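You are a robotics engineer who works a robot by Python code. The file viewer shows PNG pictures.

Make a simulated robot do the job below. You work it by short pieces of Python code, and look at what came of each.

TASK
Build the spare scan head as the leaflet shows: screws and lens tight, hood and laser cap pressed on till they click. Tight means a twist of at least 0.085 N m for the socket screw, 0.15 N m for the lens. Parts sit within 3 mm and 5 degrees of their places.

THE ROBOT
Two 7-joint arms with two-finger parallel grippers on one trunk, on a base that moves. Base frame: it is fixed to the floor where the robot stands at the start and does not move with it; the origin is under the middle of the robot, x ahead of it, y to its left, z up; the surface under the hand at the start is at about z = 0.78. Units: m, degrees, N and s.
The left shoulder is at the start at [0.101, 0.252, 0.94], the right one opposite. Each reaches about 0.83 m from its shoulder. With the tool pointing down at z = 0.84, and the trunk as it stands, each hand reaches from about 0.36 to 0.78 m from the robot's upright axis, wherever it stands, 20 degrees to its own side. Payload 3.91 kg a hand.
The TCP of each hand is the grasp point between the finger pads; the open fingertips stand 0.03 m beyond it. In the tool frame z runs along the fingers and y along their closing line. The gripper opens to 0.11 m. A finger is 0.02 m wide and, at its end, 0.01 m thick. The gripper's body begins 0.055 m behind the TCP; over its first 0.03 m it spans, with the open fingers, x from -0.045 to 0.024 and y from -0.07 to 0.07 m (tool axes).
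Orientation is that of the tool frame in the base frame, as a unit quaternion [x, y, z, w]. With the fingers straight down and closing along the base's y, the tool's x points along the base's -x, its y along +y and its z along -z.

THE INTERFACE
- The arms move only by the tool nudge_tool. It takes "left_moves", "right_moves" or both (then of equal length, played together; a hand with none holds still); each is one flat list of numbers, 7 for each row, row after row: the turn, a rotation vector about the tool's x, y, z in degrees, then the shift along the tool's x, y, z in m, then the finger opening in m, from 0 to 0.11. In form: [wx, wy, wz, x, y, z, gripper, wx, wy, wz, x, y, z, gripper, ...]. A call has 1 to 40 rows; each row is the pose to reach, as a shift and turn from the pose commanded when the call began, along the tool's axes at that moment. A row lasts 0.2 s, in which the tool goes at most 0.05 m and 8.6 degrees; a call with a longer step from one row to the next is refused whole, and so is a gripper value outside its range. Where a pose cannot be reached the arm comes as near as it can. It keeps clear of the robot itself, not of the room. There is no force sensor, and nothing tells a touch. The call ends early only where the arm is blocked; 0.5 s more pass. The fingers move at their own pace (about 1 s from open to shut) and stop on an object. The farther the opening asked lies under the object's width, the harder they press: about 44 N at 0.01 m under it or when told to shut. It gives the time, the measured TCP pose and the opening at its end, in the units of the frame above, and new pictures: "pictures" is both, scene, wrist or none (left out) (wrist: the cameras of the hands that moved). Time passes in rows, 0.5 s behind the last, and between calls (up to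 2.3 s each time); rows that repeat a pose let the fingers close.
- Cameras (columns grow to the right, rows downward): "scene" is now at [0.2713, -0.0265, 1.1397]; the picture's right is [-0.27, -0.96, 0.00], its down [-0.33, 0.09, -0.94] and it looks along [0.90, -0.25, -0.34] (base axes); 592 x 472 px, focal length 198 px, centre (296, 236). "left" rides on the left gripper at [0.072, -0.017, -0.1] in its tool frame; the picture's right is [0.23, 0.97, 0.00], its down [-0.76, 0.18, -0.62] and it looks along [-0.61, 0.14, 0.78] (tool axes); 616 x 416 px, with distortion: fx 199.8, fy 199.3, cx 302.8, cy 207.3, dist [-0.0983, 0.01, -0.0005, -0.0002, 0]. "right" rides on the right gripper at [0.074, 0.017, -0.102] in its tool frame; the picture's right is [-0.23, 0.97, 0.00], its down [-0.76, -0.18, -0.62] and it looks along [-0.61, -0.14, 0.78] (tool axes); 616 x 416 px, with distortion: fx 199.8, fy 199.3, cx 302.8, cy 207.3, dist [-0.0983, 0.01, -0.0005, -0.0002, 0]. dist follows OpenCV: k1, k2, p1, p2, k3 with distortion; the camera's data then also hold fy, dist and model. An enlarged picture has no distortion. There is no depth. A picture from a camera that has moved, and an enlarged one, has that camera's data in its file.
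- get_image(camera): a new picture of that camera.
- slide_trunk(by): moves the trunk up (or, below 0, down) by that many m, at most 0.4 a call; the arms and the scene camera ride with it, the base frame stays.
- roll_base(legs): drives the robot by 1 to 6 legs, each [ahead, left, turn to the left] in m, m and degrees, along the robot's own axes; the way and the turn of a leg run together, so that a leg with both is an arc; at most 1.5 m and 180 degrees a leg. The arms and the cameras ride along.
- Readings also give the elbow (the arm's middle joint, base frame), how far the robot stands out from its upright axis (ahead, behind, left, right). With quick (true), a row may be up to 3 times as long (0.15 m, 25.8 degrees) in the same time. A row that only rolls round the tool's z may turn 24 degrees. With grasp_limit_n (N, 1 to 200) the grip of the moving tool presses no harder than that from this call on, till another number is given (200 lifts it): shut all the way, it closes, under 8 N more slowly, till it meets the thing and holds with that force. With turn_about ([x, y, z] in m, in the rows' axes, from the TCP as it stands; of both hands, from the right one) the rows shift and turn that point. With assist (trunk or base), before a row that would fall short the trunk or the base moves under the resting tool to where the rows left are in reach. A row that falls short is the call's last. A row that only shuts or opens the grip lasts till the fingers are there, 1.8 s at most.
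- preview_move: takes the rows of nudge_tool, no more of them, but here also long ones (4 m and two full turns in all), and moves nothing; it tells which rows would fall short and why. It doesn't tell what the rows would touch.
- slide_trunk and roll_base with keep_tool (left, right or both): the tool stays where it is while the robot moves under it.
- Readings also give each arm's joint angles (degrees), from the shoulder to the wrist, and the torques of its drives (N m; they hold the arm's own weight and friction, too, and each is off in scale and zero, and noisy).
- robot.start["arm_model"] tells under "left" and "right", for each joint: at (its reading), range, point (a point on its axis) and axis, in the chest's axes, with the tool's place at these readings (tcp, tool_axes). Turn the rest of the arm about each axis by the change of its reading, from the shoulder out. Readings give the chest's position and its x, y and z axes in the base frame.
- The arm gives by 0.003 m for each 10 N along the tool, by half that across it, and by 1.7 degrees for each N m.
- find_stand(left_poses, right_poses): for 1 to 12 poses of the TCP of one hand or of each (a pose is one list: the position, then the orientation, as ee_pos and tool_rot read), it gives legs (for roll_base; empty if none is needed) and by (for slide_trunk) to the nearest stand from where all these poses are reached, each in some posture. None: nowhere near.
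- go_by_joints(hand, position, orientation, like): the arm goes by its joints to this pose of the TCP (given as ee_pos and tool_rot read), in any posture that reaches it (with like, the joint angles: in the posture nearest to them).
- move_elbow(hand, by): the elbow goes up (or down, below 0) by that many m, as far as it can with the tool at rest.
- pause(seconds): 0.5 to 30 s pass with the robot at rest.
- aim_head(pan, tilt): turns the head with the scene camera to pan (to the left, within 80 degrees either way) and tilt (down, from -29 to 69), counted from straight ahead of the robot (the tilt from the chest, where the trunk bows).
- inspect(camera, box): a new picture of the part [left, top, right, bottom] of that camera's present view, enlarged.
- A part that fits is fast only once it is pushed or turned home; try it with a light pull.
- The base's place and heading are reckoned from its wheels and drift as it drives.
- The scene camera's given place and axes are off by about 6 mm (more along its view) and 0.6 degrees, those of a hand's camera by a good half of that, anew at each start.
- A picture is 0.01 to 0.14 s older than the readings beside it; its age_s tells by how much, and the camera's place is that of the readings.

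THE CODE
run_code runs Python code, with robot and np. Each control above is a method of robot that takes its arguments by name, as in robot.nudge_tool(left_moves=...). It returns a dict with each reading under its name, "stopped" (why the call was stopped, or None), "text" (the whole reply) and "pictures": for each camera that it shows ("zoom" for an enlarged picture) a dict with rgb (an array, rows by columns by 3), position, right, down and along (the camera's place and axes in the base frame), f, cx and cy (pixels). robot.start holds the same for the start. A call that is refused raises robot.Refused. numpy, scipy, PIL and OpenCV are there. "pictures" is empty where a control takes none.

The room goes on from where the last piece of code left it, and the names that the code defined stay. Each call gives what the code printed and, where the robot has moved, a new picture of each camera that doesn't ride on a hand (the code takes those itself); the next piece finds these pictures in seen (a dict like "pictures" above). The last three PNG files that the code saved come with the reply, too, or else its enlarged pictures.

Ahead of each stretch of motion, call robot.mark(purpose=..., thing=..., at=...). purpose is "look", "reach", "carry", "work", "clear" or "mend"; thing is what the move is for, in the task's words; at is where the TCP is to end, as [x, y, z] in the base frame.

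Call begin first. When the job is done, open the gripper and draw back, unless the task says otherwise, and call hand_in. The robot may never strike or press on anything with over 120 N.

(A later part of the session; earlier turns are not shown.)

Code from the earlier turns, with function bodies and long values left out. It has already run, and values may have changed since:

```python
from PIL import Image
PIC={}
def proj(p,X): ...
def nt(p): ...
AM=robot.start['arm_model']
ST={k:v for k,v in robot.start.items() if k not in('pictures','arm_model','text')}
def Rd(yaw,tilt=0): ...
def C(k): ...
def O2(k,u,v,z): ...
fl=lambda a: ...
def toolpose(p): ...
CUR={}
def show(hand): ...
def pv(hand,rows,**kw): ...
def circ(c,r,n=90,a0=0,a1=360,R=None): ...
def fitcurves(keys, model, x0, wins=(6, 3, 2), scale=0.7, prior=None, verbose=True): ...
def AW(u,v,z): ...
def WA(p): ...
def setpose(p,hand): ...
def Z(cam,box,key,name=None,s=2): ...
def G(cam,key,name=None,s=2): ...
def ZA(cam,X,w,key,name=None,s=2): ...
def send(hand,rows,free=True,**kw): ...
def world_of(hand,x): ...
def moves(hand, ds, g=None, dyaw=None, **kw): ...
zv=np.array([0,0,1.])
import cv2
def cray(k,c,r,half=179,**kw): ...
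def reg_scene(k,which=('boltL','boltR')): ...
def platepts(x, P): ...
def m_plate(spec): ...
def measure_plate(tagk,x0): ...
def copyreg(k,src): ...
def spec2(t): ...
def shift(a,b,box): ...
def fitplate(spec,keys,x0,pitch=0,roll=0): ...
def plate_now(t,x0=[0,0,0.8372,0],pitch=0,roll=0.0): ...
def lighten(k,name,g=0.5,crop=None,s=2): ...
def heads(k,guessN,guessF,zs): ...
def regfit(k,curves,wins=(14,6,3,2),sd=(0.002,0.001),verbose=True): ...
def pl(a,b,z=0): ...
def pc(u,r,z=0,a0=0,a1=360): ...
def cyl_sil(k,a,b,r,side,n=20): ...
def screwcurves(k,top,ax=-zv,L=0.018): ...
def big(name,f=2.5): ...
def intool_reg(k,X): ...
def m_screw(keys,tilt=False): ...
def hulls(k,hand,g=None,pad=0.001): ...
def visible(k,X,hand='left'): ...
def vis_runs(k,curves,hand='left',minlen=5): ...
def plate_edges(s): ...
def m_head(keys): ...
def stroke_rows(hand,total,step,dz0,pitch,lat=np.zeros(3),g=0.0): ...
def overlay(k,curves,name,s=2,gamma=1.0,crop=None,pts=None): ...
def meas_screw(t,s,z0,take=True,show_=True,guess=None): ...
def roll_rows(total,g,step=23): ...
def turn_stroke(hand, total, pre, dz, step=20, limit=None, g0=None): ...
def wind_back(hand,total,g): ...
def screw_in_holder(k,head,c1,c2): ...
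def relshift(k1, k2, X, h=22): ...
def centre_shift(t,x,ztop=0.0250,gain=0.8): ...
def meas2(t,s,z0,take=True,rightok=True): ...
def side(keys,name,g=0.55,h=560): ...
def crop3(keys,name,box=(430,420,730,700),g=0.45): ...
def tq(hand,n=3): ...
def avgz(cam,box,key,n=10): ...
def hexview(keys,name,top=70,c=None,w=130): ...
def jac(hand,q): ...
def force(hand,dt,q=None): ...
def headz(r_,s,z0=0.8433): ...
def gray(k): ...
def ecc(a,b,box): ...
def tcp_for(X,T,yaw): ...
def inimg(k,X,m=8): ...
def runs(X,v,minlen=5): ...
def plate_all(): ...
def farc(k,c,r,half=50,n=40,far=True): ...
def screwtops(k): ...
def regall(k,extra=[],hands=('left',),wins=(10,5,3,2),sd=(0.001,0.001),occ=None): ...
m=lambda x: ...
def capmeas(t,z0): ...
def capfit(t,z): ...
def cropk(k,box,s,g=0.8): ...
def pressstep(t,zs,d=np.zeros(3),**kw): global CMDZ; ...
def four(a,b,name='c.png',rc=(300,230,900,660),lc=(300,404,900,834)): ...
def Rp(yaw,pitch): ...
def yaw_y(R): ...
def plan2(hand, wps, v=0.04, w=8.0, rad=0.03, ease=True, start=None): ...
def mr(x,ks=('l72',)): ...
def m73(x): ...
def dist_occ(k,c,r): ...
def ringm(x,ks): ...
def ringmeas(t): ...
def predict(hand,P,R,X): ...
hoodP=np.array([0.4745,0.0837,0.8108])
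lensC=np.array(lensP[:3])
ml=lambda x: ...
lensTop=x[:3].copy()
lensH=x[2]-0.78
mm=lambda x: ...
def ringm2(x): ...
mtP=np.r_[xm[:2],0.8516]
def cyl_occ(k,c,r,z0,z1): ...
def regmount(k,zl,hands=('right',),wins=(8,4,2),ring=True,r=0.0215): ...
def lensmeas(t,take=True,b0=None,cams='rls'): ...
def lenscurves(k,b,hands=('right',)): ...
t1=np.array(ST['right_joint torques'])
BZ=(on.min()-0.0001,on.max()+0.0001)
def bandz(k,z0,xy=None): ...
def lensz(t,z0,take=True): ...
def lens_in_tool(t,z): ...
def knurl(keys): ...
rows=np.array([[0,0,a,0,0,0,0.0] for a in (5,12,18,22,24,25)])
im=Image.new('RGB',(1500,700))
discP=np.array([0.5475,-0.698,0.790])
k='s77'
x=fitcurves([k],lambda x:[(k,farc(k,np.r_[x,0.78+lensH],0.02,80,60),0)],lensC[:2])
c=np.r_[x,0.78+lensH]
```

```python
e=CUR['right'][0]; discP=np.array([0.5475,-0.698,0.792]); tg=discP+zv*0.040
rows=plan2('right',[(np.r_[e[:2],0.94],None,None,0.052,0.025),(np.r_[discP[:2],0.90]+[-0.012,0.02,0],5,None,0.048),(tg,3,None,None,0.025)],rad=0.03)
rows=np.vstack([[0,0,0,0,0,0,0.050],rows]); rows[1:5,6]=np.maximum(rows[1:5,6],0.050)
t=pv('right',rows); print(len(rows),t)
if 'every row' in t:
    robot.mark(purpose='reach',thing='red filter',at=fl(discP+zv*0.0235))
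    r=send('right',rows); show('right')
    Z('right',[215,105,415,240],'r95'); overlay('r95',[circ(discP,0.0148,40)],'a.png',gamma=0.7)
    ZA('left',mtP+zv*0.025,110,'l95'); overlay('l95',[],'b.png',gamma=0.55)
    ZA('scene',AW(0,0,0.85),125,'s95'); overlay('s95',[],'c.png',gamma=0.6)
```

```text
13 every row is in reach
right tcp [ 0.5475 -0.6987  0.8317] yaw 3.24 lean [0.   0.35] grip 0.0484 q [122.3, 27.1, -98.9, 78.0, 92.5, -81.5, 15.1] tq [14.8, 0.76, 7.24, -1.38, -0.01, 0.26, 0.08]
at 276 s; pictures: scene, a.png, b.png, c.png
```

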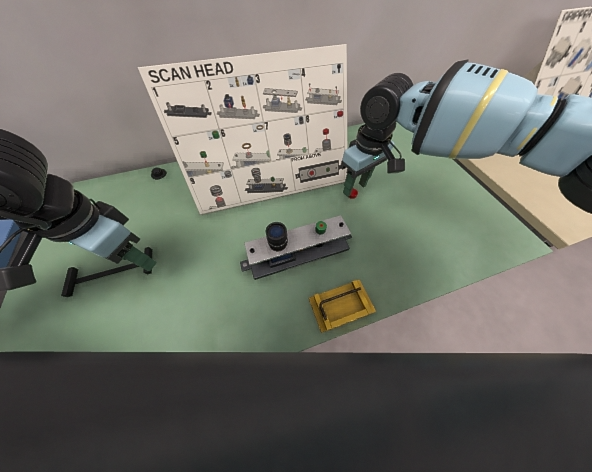

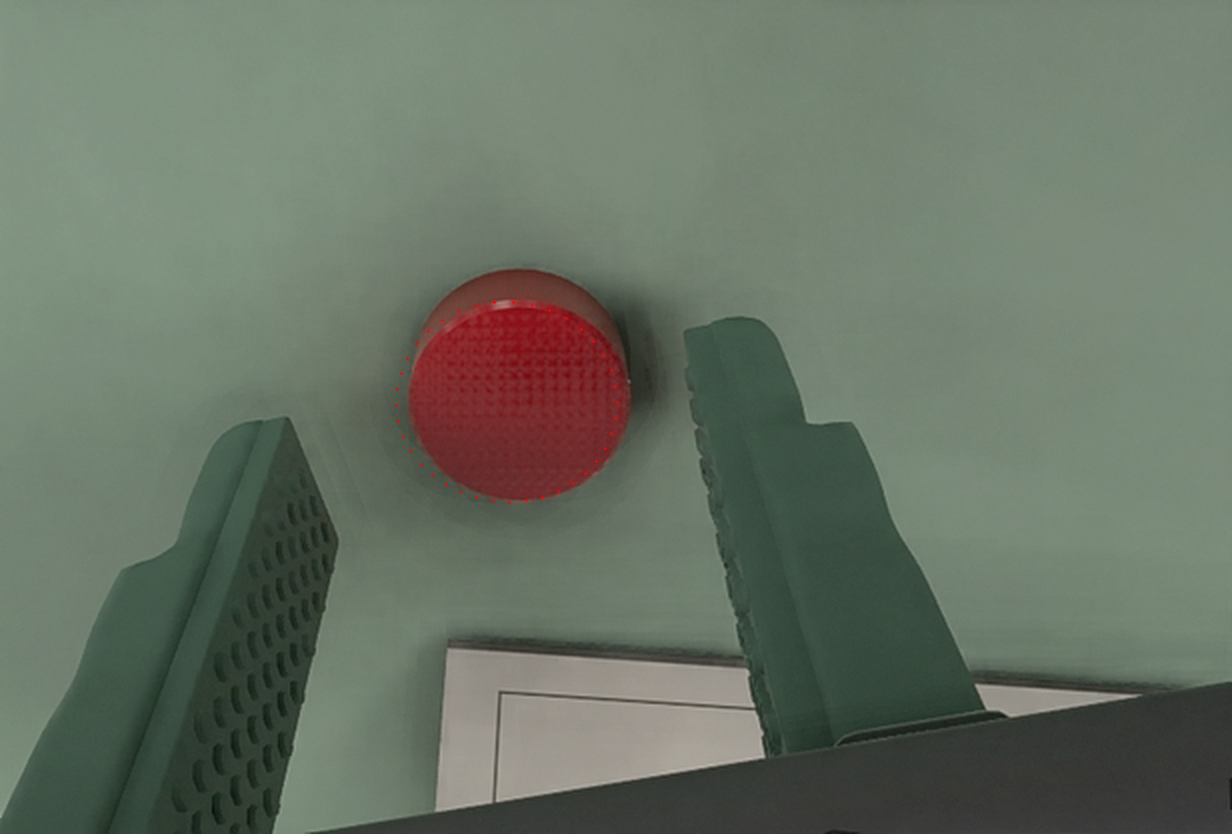

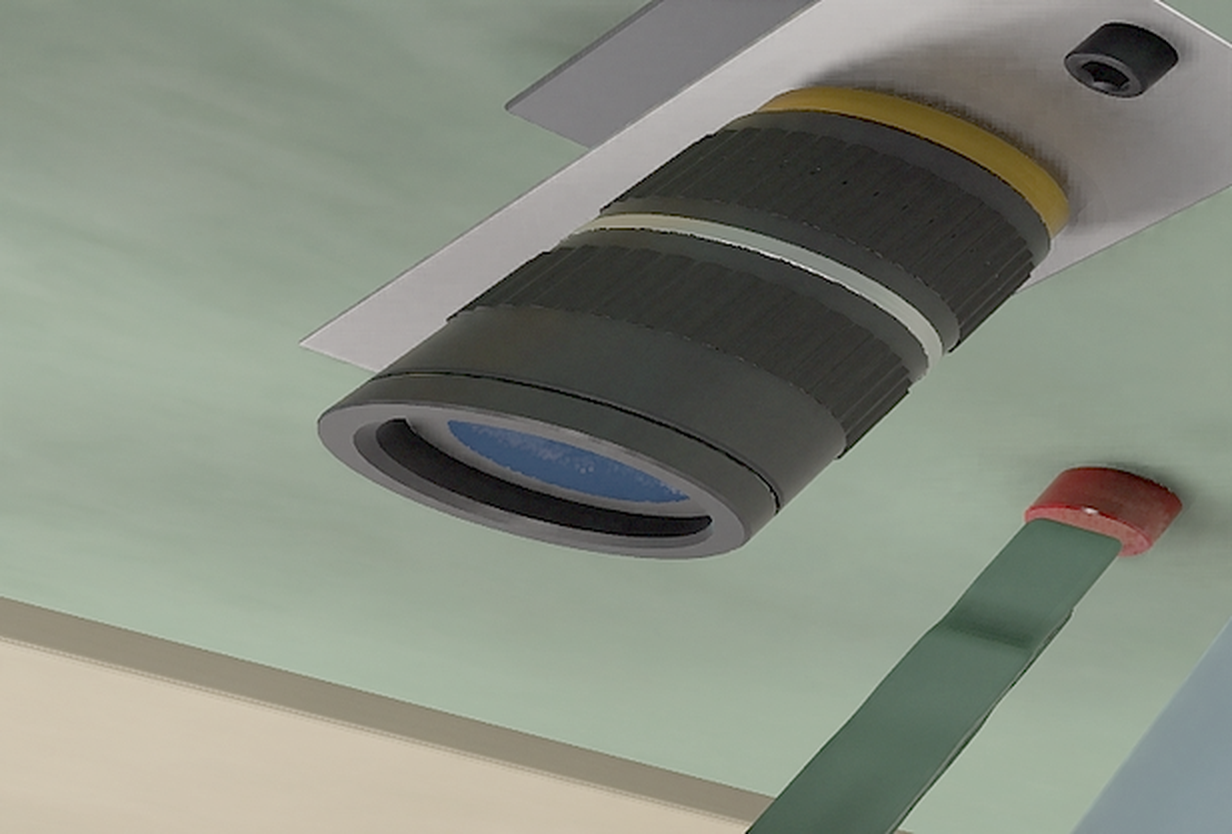

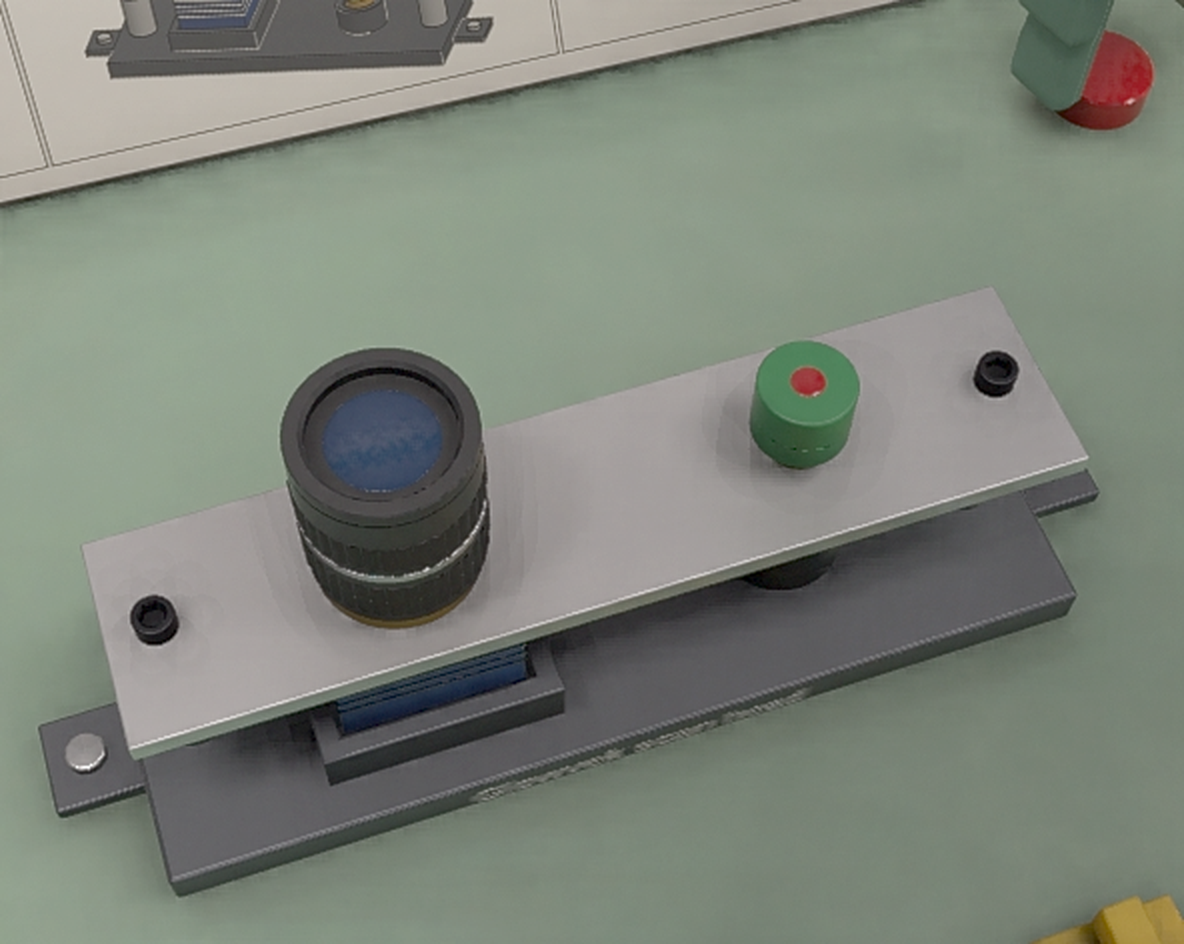

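```python
copyreg('l95','l78'); regmount('l95',0.8444,hands=(),wins=(5,3,2),ring=False); regmount('s95',0.8444,hands=(),wins=(10,5,2),ring=False)
mt=lambda x:[(k,farc(k,x-zv*0.0002,0.02,85 if k=='s95' else 75,70),0) for k in('l95','s95')]
LT=fitcurves(['l95','s95'],mt,[*mtP[:2],0.8896],wins=(6,3,2)); print('lens top',WA(LT)*1000,(LT[:2]-mtP[:2])*1000)
overlay('l95',[circ(LT,0.02,50),farc('l95',LT-zv*0.001,0.0154,70,20),farc('l95',LT-zv*0.004,0.0154,70,20)],None,gamma=0.5,crop=(300,370,790,580)).resize((1470,630),Image.LANCZOS).save('b.png')
k='r95'; md=lambda x:[(k,farc(k,np.array([x[0],x[1],x[2]-0.0005]),x[3]-0.0002,85,70),0),(k,farc(k,np.array([x[0],x[1],0.7805]),x[3]-0.0002,60,60,far=False),0)]
x=fitcurves([k],md,[*O2(k,520,400,0.792),0.0148],wins=(8,4,2)); overlay(k,[c[::2] for _,c,_ in md(x)],'a.png',gamma=0.7,crop=(380,240,660,530))
discH=x[2]-0.78; discR=x[3]; q=intool_reg(k,x[:3]); print(q*1000,discH,discR)
```

```text
fit [ 0.4919 -0.4321  0.8907] n 140 median |r| 0.3 inliers 0.94
lens top [ 45.1237  -0.121  890.6459] [ 0.0659 -0.1921]
fit [ 0.548  -0.6964  0.7917  0.0151] n 130 median |r| 0.11 inliers 1.0
[-0.5776  2.0628 40.0118] 0.01165738636931879 0.0151067441519525
at 276 s; pictures: b.png, a.png
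```

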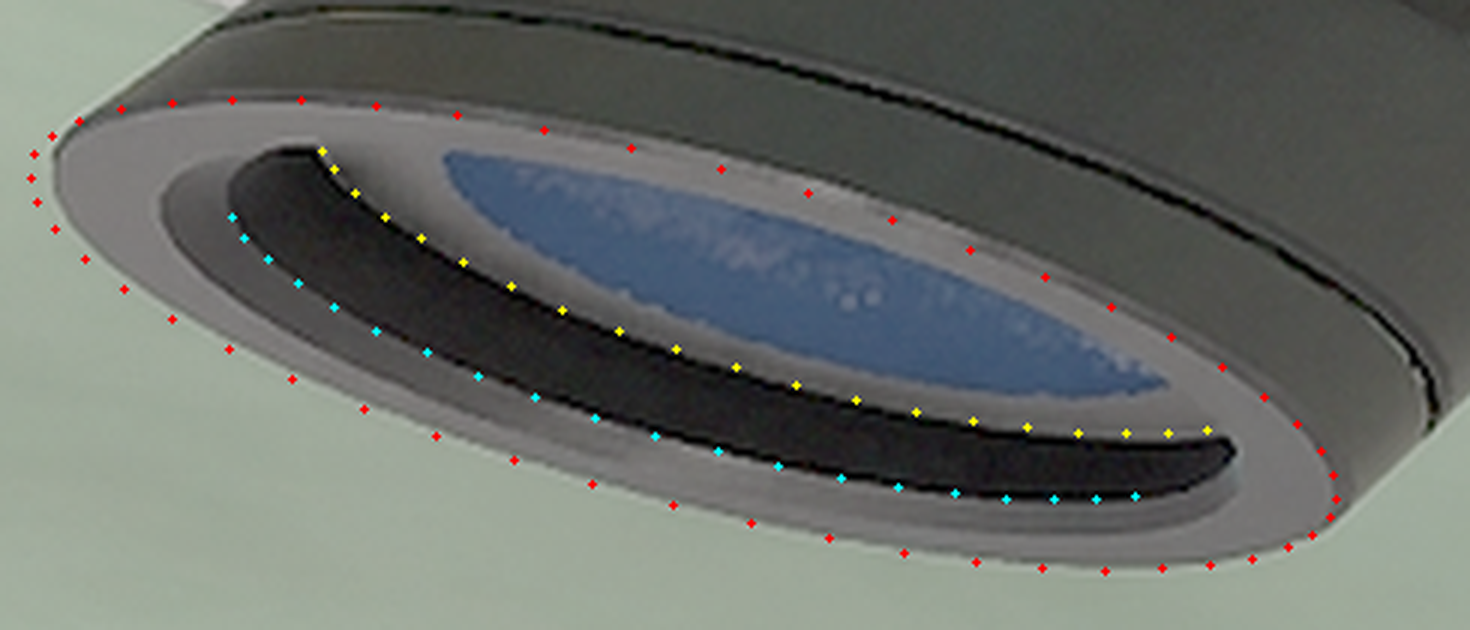

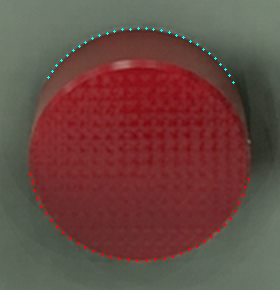

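```python
discTop=x[:3].copy(); sh=np.array([q[0],q[1]+0.0001,q[2]-0.0243]); print(sh*1000)
rows=[[0,0,0,sh[0],sh[1],sh[2]*f,g] for f,g in((0.5,0.044),(1,0.040))]+[[0,0,0,*sh,0.0]]
r=send('right',np.array(rows),free=False,grasp_limit_n=18); show('right')
Z('right',[215,105,415,240],'r96'); k='r96'
md=lambda x:[(k,farc(k,np.array([x[0],x[1],0.78+discH-0.0005]),discR-0.0002,50,60),0),(k,farc(k,np.array([x[0],x[1],0.7805]),discR-0.0002,45,60,far=False),0)]
x=fitcurves([k],md,discTop[:2],wins=(10,4,2)); discB=intool_reg(k,np.r_[x,0.78]); print('bottom in tool',discB*1000)
overlay(k,[c[::2] for _,c,_ in md(x)],'a.png',gamma=0.7)
```

```text
[-0.5776  2.1628 15.7118]
right tcp [ 0.5482 -0.6959  0.8147] yaw 3.26 lean [0.04 0.3 ] grip 0.028 q [120.7, 26.7, -99.2, 77.7, 91.3, -80.2, 15.5] tq [15.28, 0.54, 7.06, -1.38, 0.04, 0.12, 0.06]
fit [ 0.5477 -0.6959] n 120 median |r| 0.38 inliers 0.88
bottom in tool [ 0.5276 -0.126  34.6685]
at 278 s; pictures: scene, a.png
```

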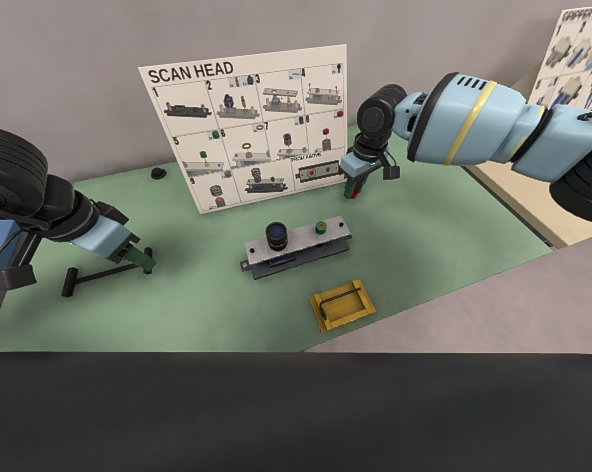

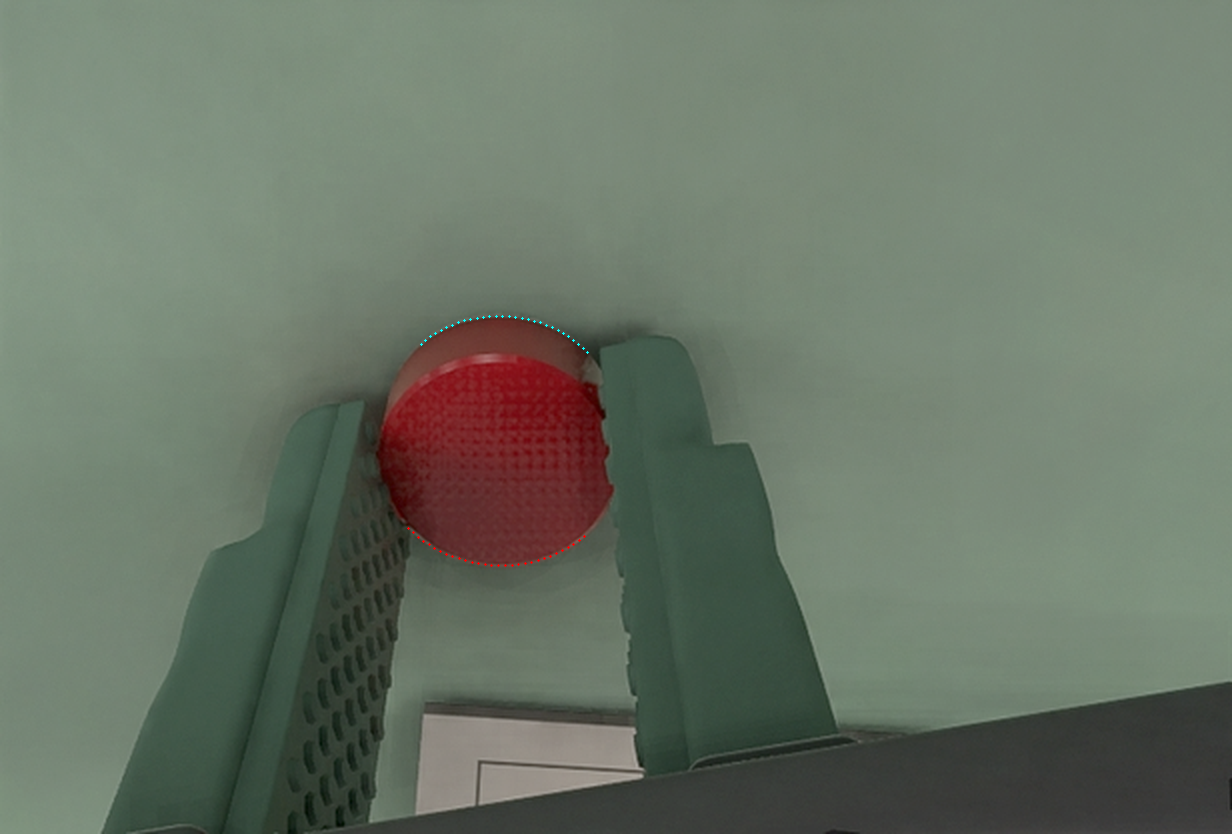

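```python
discB=np.array([0.0002,-0.0001,0.0352]); LT=np.r_[LT[:2],0.8903]
e=CUR['right'][0]; tg=LT+zv*0.005-Rd(62).apply(discB)
rows=plan2('right',[(e+[-0.012,0.008,0.09],None,None,None,0.03),(tg+[0.008,-0.05,0.02],55,None,None),(tg+zv*0.014,62,None,None,0.03),(tg,62,None,None,0.012)],rad=0.035)
t=pv('right',rows); print(len(rows),t)
if 'every row' in t:
    robot.mark(purpose='carry',thing='red filter',at=fl(tg-zv*0.009))
    r=send('right',rows); show('right')
    Z('right',[215,85,415,220],'r97'); ZA('left',mtP+zv*0.025,110,'l97'); ZA('scene',mtP+zv*0.02,90,'s97')
    cb=world_of('right',discB)
    for k,n in (('r97','a.png'),('l97','b.png'),('s97','c.png')): overlay(k,[circ(LT,0.02,40),circ(cb,0.015,40),circ(cb+zv*discH,0.015,40)],n,gamma=0.6)
```

```text
13 every row is in reach
right tcp [ 0.4919 -0.4324  0.9315] yaw 62.03 lean [0.03 0.19] grip 0.028 q [131.8, 8.9, -90.9, 103.2, 99.7, -88.3, -0.1] tq [13.03, 1.28, 7.11, -2.33, 0.02, -0.01, 0.08]
at 281 s; pictures: scene, a.png, b.png, c.png
```

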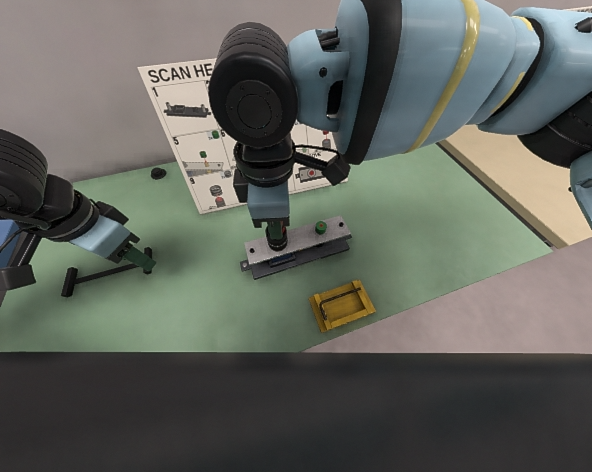

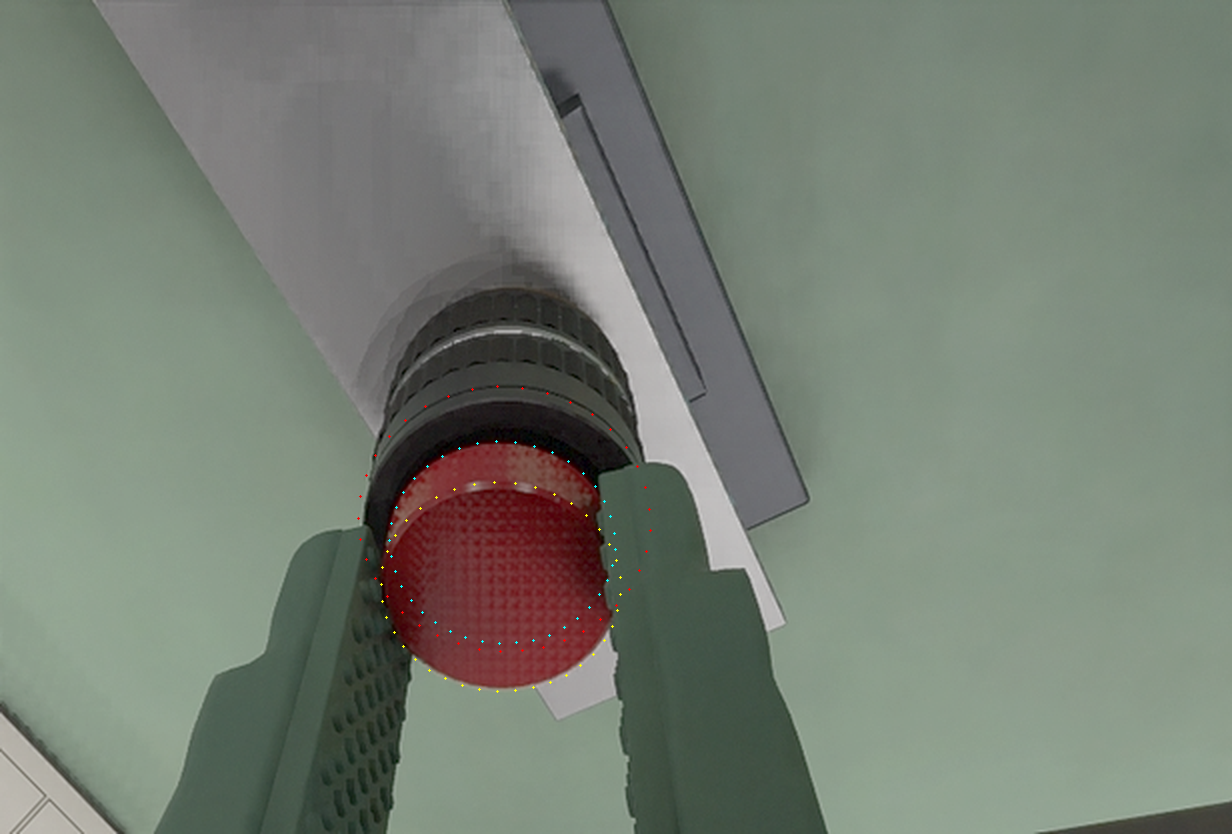

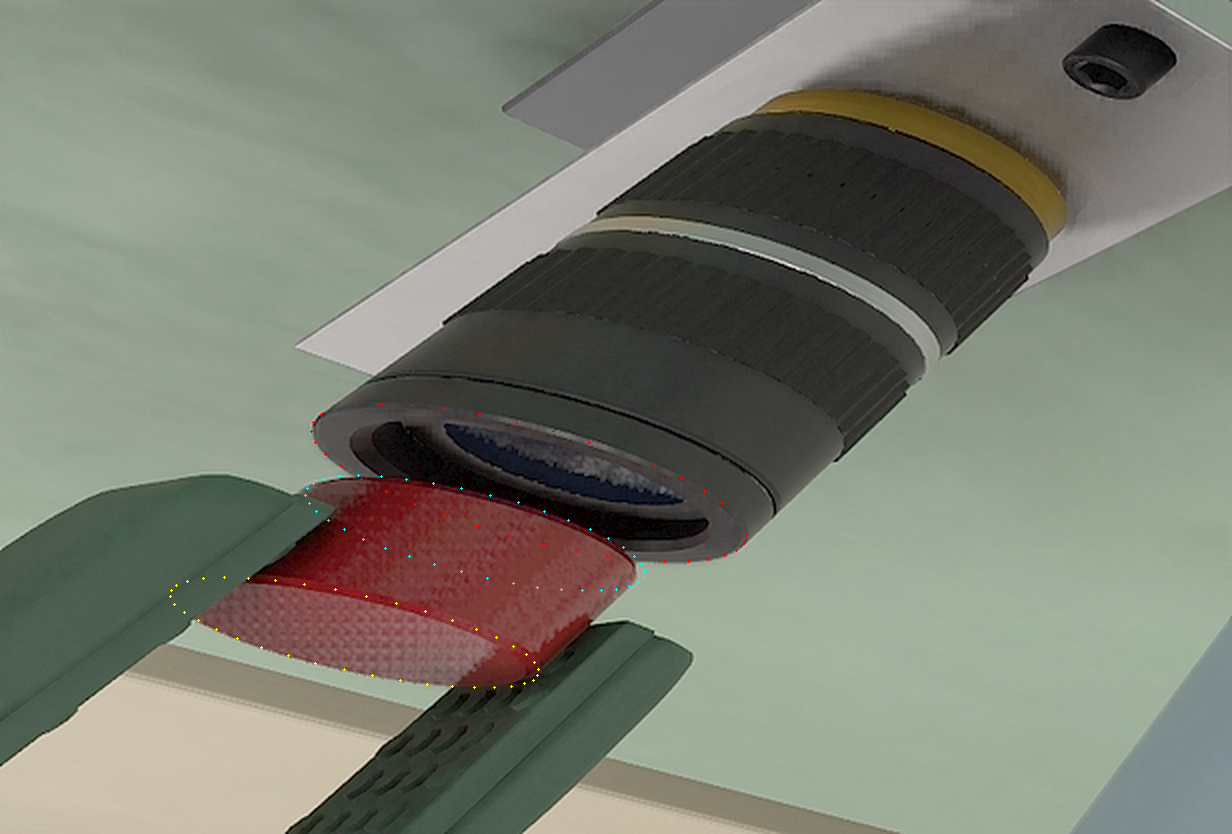

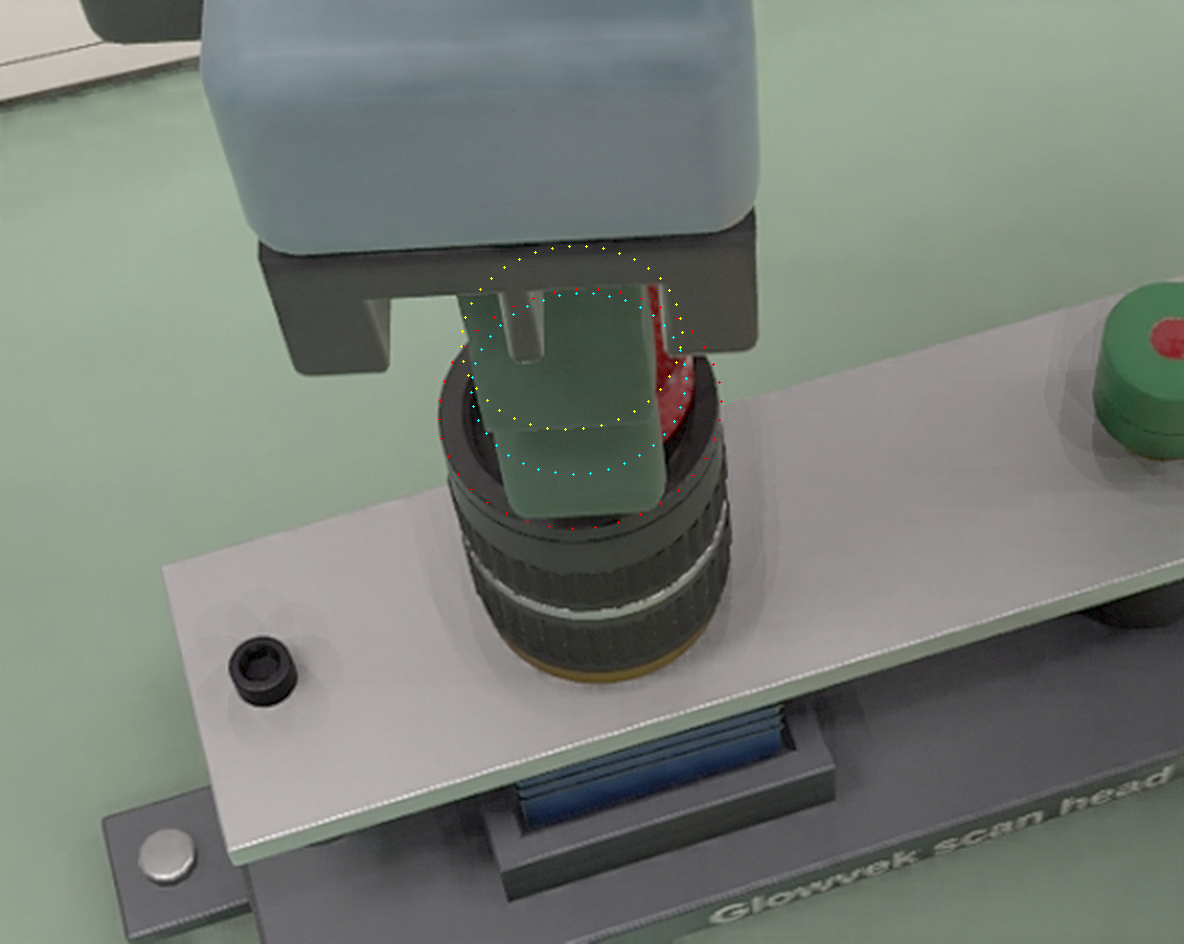

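```python
def rimreg(k,hand,occ,guess=None,far=False):
    if guess is not None:
        X=farc(k,LT,0.0198,1,3,far=False)[1]; PIC[k]['position']=PIC[k]['position']+(X-O2(k,*guess,X[2]))
    cs=[]
    if k[0]==hand[0]: curves=[farc(k,LT-zv*0.0002,0.0199,70,60,far=False)]+[farc(k,np.r_[LT[:2],LT[2]-lensH+b],0.0203,50,40,far=False) for b in BZ]
    else: curves=[farc(k,LT-zv*0.0002,0.02,125,90)]+[farc(k,np.r_[LT[:2],LT[2]-lensH+b],0.0203,60,40,far=False) for b in BZ]
    for X in curves: cs+=runs(X,inimg(k,X)&visible(k,X,hand)&occ(X))
    regfit(k,cs,wins=(4,2,2),sd=(0.002,0.0005)); return cs
def discmeas(t,take=True,guess=None):
    if take: Z('right',[215,85,415,220],'r'+t); ZA('left',mtP+zv*0.025,110,'l'+t); ZA('scene',mtP+zv*0.02,90,'s'+t)
    cb=world_of('right',discB); ks=[c+t for c in 'rls']
    for k in ks:
        if k[0]!='s': setpose(PIC[k],{'r':'right','l':'left'}[k[0]])
    CS={k:rimreg(k,'right',cyl_occ(k,cb,0.0165,max(cb[2]-0.001,LT[2]),cb[2]+0.013),guess if k[0]=='r' else None) for k in ks}
    e,R=toolpose(PIC[ks[0]]); cp=e+R.apply(discB)
    def cv(k,b): return [farc(k,b+zv*0.0005,discR-0.0002,65,60,far=False),farc(k,b+zv*(discH-0.0005),discR-0.0002,65,60)]
    masks={k:[inimg(k,X)&visible(k,X,'right')&((X[:,2]>LT[2]+0.0005)) for X in cv(k,cb)] for k in ks[:2]}
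    m=lambda x:[(k,Y,0) for k in ks[:2] for X,v in zip(cv(k,x),masks[k]) for Y in runs(X,v)]
    x=fitcurves(ks[:2],m,cp,wins=(6,3,2)); print('by pose',(cp-LT)*1000,'fit',(x-LT)*1000)
    im=Image.new('RGB',(1800,600))
    for i,k in enumerate(ks):
        c=2*proj(C(k),LT-zv*0.003)[0]; w=300 if k[0]=='l' else 230
        im.paste(overlay(k,[Y[::2] for q,Y,_ in m(x) if q==k]+[np.vstack(CS[k])[::2]]+([circ(x,discR,40)] if k[0]=='s' else []),None,gamma=0.55).crop((int(c[0]-w),int(c[1]-w),int(c[0]+w),int(c[1]+w))).resize((600,600),Image.LANCZOS),(600*i,0))
    im.save('a.png'); return x
xd=discmeas('97',take=False,guess=(497,400))
```

```text
regfit r97 [ 1.52 -1.14 -0.89] [ 0.    -0.001 -0.001] med 0.49
Traceback (most recent call last):
  File "code177", line 14, in discmeas
    CS={k:rimreg(k,'right',cyl_occ(k,cb,0.0165,max(cb[2]-0.001,LT[2]),cb[2]+0.013),guess if k[0]=='r' else None) for k in ks}
          ~~~~~~^^^^^^^^^^^^^^^^^^^^^^^^^^^^^^^^^^^^^^^^^^^^^^^^^^^^^^^^^^^^^^^^^^^^^^^^^^^^^^^^^^^^^^^^^^^^^^^^
  File "code177", line 8, in rimreg
    regfit(k,cs,wins=(4,2,2),sd=(0.002,0.0005)); return cs
    ~~~~~~^^^^^^^^^^^^^^^^^^^^^^^^^^^^^^^^^^^^^
  File "code71", line 18, in regfit
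    s=least_squares(f,x,x_scale=1e-3); x=s.x
  File "code71", line 17, in f
    return np.r_[np.concatenate(res),y[:3]/sd[0],y[3:]/sd[1]]
                 ~~~~~~~~~~~~~~^^^^^
ValueError: need at least one array to concatenate
at 281 s; pictures: none, as the robot has not moved
```

```python
def hulls(k,hand,g=None,pad=0.001):
    cp=C(k); e,R=CUR[hand]; g=ST[hand+'_grip_width'] if g is None else g; out=[]
    def bx(xs,ys,zs): return np.array([[x,y,z] for x in xs for y in ys for z in zs])
    B=[]
    for s in(-1,1):
        B.append(bx((-0.011-pad,0.011+pad),(s*(g/2-0.0005-pad),s*(g/2+0.012+pad)),(0.005,0.0305+pad)))
        B.append(bx((-0.015-pad,0.015+pad),(s*(g/2-0.0005-pad),s*(g/2+0.018+pad)),(-0.055,0.007)))
    if PIC[k]['cam']!=hand:
        B.append(bx((-0.03,0.03),(-0.07,0.07),(-0.13,-0.053))); B.append(bx((-0.05,0),(-0.025,0.025),(-0.13,-0.053)))
        sy=-1 if hand=='left' else 1
        B.append(bx((0.05,0.105),(sy*-0.008,sy*0.045),(-0.14,-0.085)))
    else: B.append(bx((-0.02,0.025),(-0.06,0.06),(-0.06,-0.053)))
    for b in B:
        X=e+R.apply(b)
        if ((X-np.array(cp['position']))@np.array(cp['along'])).min()<0.02: continue
        out.append(cv2.convexHull(proj(cp,X).astype(np.float32)))
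    return out
xd=discmeas('97',take=False,guess=(497,400))
```

```text
regfit r97 [ 1.52 -1.14 -0.89] [ 0.    -0.001 -0.001] med 0.49
regfit l97 [-0.36 -2.7  -0.33] [ 0.001 -0.001  0.   ] med 0.25
regfit s97 [-0.09 -0.26  0.13] [-0. -0. -0.] med 0.41
fit [ 0.491  -0.4341  0.8963] n 177 median |r| 0.36 inliers 0.76
by pose [-0.735  -1.5439  5.1273] fit [-0.9551 -2.0195  5.9817]
at 281 s; pictures: a.png
```

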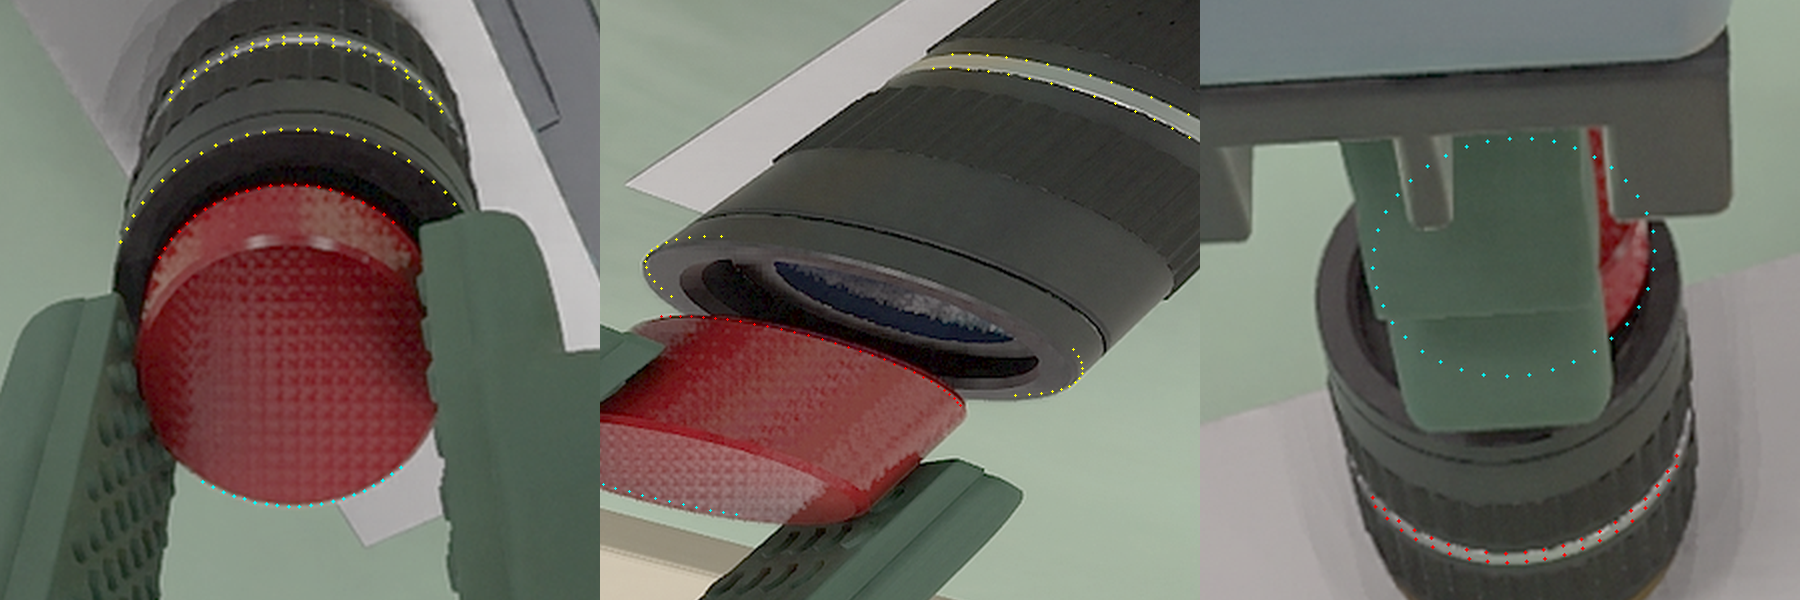

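```python
t1=np.array(ST['right_joint torques']); e1=CUR['right'][0].copy()
d=np.array([0.0008,0.0016,0])
r=send('right',moves('right',[d-zv*z for z in(0.001,0.0035,0.006,0.008)]),free=False); show('right')
print('moved',(CUR['right'][0]-e1)*1000,'F',force('right',np.array(ST['right_joint torques'])-t1))
Z('right',[215,85,415,220],'r98'); ZA('left',mtP+zv*0.025,110,'l98'); ZA('scene',mtP+zv*0.02,90,'s98')
def three(t,X,name='a.png',ws=(230,300,230),g=0.55):
    im=Image.new('RGB',(1800,600))
    for i,k in enumerate([c+t for c in 'rls']):
        c=2*proj(C(k),X)[0]; w=ws[i]
        im.paste(overlay(k,[],None,gamma=g).crop((int(c[0]-w),int(c[1]-w),int(c[0]+w),int(c[1]+w))).resize((600,600),Image.LANCZOS),(600*i,0))
    im.save(name)
three('98',LT)
```

```text
right tcp [ 0.4925 -0.431   0.9229] yaw 62.00 lean [0.01 0.13] grip 0.028 q [131.1, 8.5, -91.4, 103.2, 98.8, -87.8, 0.2] tq [12.43, 0.78, 7.35, -2.03, 0.04, 0.23, 0.05]
moved [ 0.6463  1.4091 -8.6319] F [ 0.2025  1.5551 -0.6882]
at 282 s; pictures: scene, a.png
```

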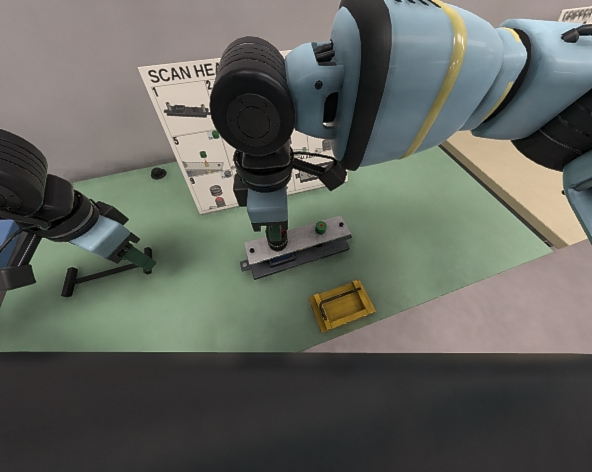

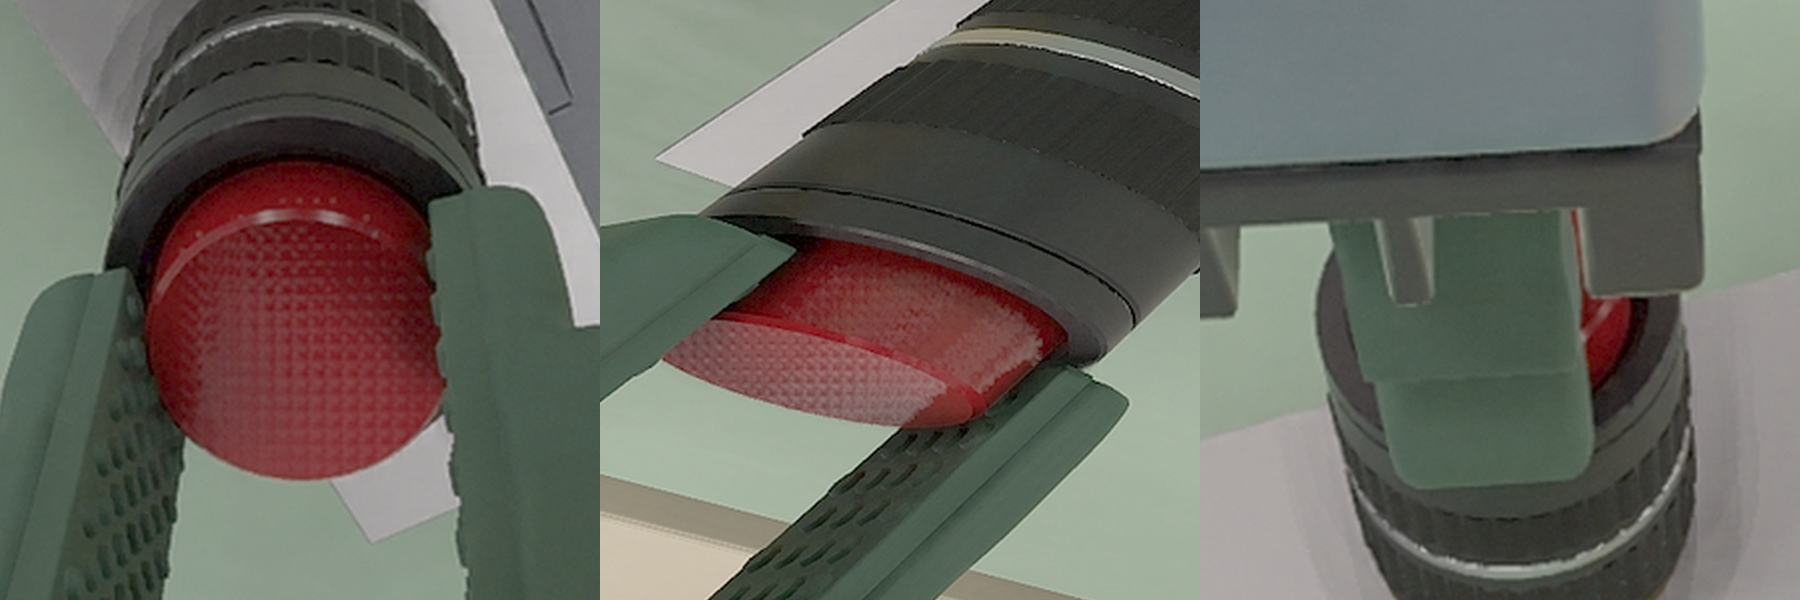

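```python
r=send('right',moves('right',[-zv*0.001,-zv*0.002]),free=False); show('right')
print('moved',(CUR['right'][0]-e1)*1000,'F',force('right',np.array(ST['right_joint torques'])-t1))
Z('right',[215,85,415,220],'r99'); ZA('left',mtP+zv*0.025,110,'l99'); ZA('scene',mtP+zv*0.02,90,'s99'); three('99',LT)
def pose(P,R): return fl(P)+fl(R.as_quat())
for yaw in (-20,20,60,100):
    print(yaw,robot.find_stand(left_poses=[pose(np.r_[hoodP[:2],0.822],Rd(yaw)),pose(np.r_[hoodP[:2],0.86],Rd(yaw)),pose(LT+zv*0.06,Rd(52)),pose(LT+zv*0.03,Rd(52))])['text'])
print(ST['trunk travel left (down, up)'],ST['chest position'],ST['chest axes'],AM['left']['range'])
G('left','L99'); overlay('L99',[circ(hoodP,0.025,40)],'b.png',gamma=0.7)
```

```text
right tcp [ 0.4919 -0.4315  0.9214] yaw 62.03 lean [-0.02  0.16] grip 0.028 q [131.0, 8.5, -91.5, 103.2, 98.7, -87.7, 0.2] tq [11.84, 0.94, 7.02, -1.66, -0.07, 0.3, 0.09]
moved [  0.0609   0.8547 -10.1692] F [ 0.1938  1.6527 -2.0226]
-20 legs: [[0.075, -0.075, 0.0]]
by: 0.0
20 legs: [[0.075, -0.075, 0.0]]
by: 0.0
60 legs: [[0.075, -0.075, 0.0]]
by: 0.0
100 legs: [[-0.075, -0.075, 0.0]]
by: 0.0
[-0.331, 0.183] [0.1753, -0.2747, 1.0786] [[0.7184, -0.4519, -0.5289], [0.5325, 0.8464, 0.0], [0.4476, -0.2817, 0.8487]] [[-66.0, 170.0], [-23.0, 147.0], [-147.0, 147.0], [2.0, 144.0], [-164.0, 164.0], [-115.0, 115.0], [-172.0, 172.0]]
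at 283 s; pictures: scene, a.png, b.png
```

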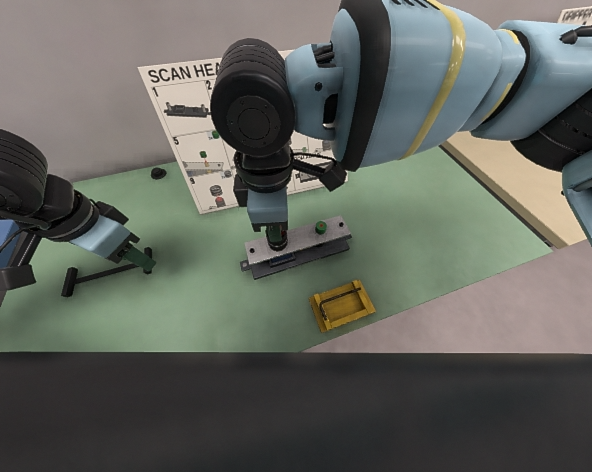

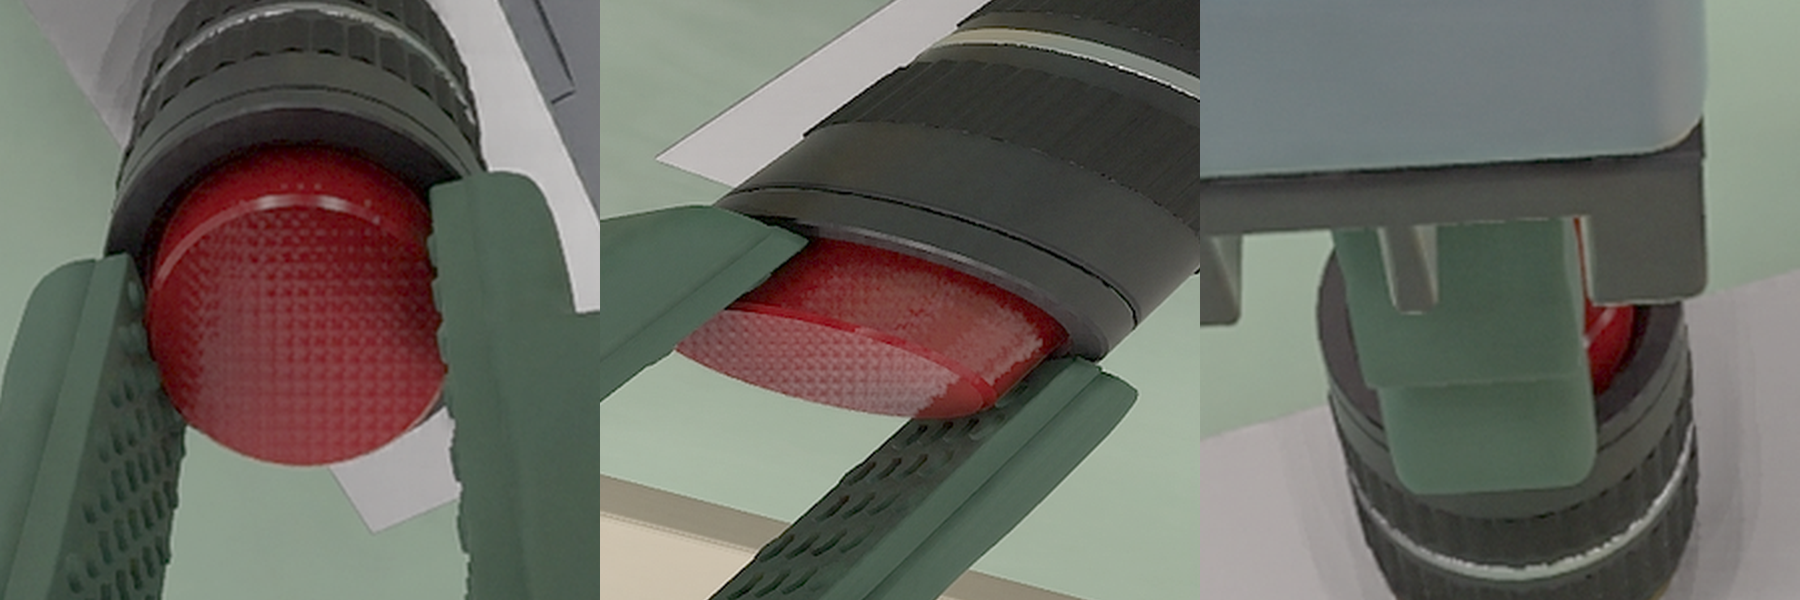

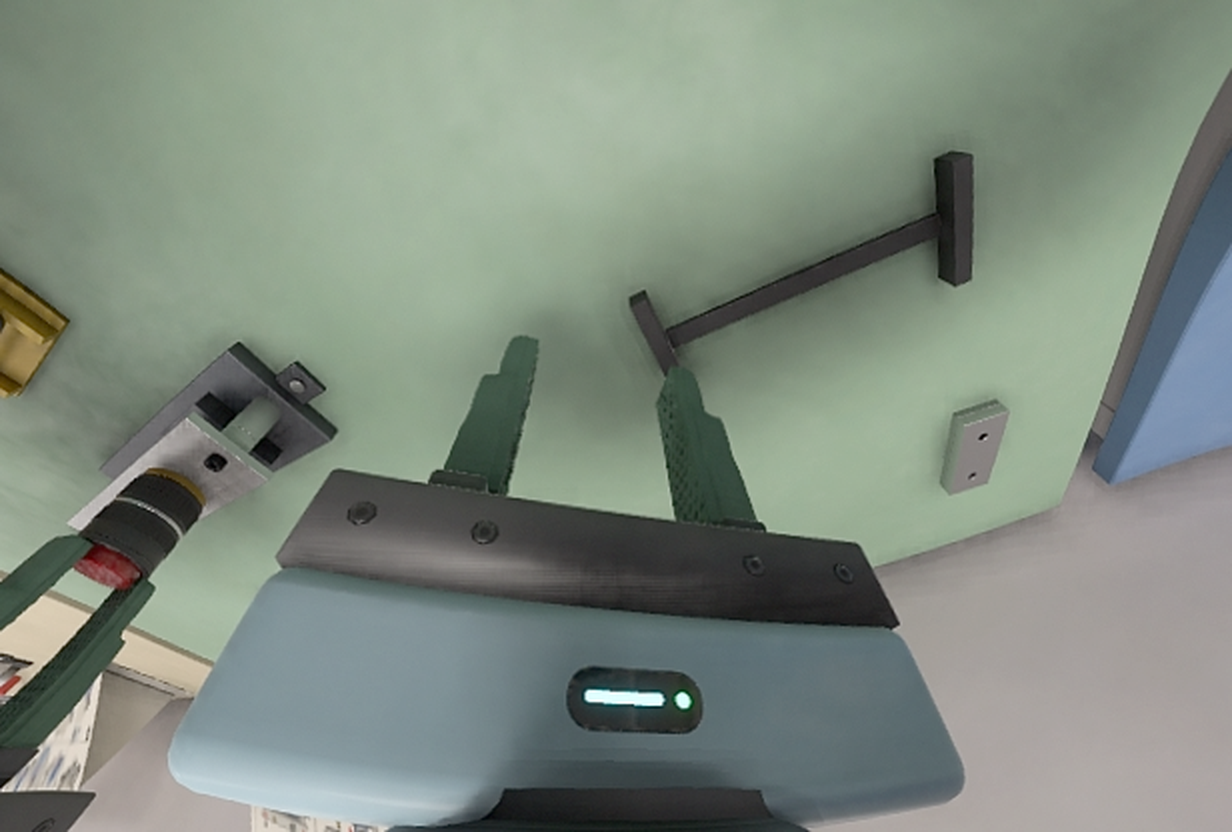

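```python
hoodT=np.array([0,0,0.012])  # hood's top centre in the tool
for yaw in (30,52,75):
    for pit in (0,10,15,20,25):
        tgH=hoodP-zv*0.009-Rp(yaw,pit).apply([0,0,0.021])
        rows=plan2('left',[(np.array([0.585,0.02,0.875]),yaw-25,pit*0.7,0.06),(tgH+[0.012,0.006,0.038],yaw,pit,0.075),(tgH,None,None,None,0.02)],rad=0.03)
        print(yaw,pit,len(rows),pv('left',rows)[:200])
```

```text
30 0 14 left hand would fall short: row 10, 11, 12, 13, 14 (row 10: joint 4 at its end (1 is at the shoulder); short by 0.023 m and 5.0 degrees; the last pose is in reach with the trunk moved by 0.1 m; with a
30 10 14 every row is in reach
30 15 14 every row is in reach
30 20 14 every row is in reach
30 25 14 every row is in reach
52 0 17 left hand would fall short: row 13, 14, 15, 16, 17 (row 13: joint 4 at its end (1 is at the shoulder); short by 0.023 m and 5.0 degrees; the last pose is in reach with the trunk moved by 0.1 m; with a
52 10 17 every row is in reach
52 15 17 every row is in reach
52 20 17 every row is in reach
52 25 17 every row is in reach
75 0 19 left hand would fall short: row 15, 16, 17, 18, 19 (row 15: joint 4 at its end (1 is at the shoulder); short by 0.017 m and 4.0 degrees; the last pose is in reach with the trunk moved by 0.1 m; with a
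75 10 19 every row is in reach
75 15 19 every row is in reach
75 20 20 every row is in reach
75 25 20 every row is in reach
at 283 s; pictures: scene
```

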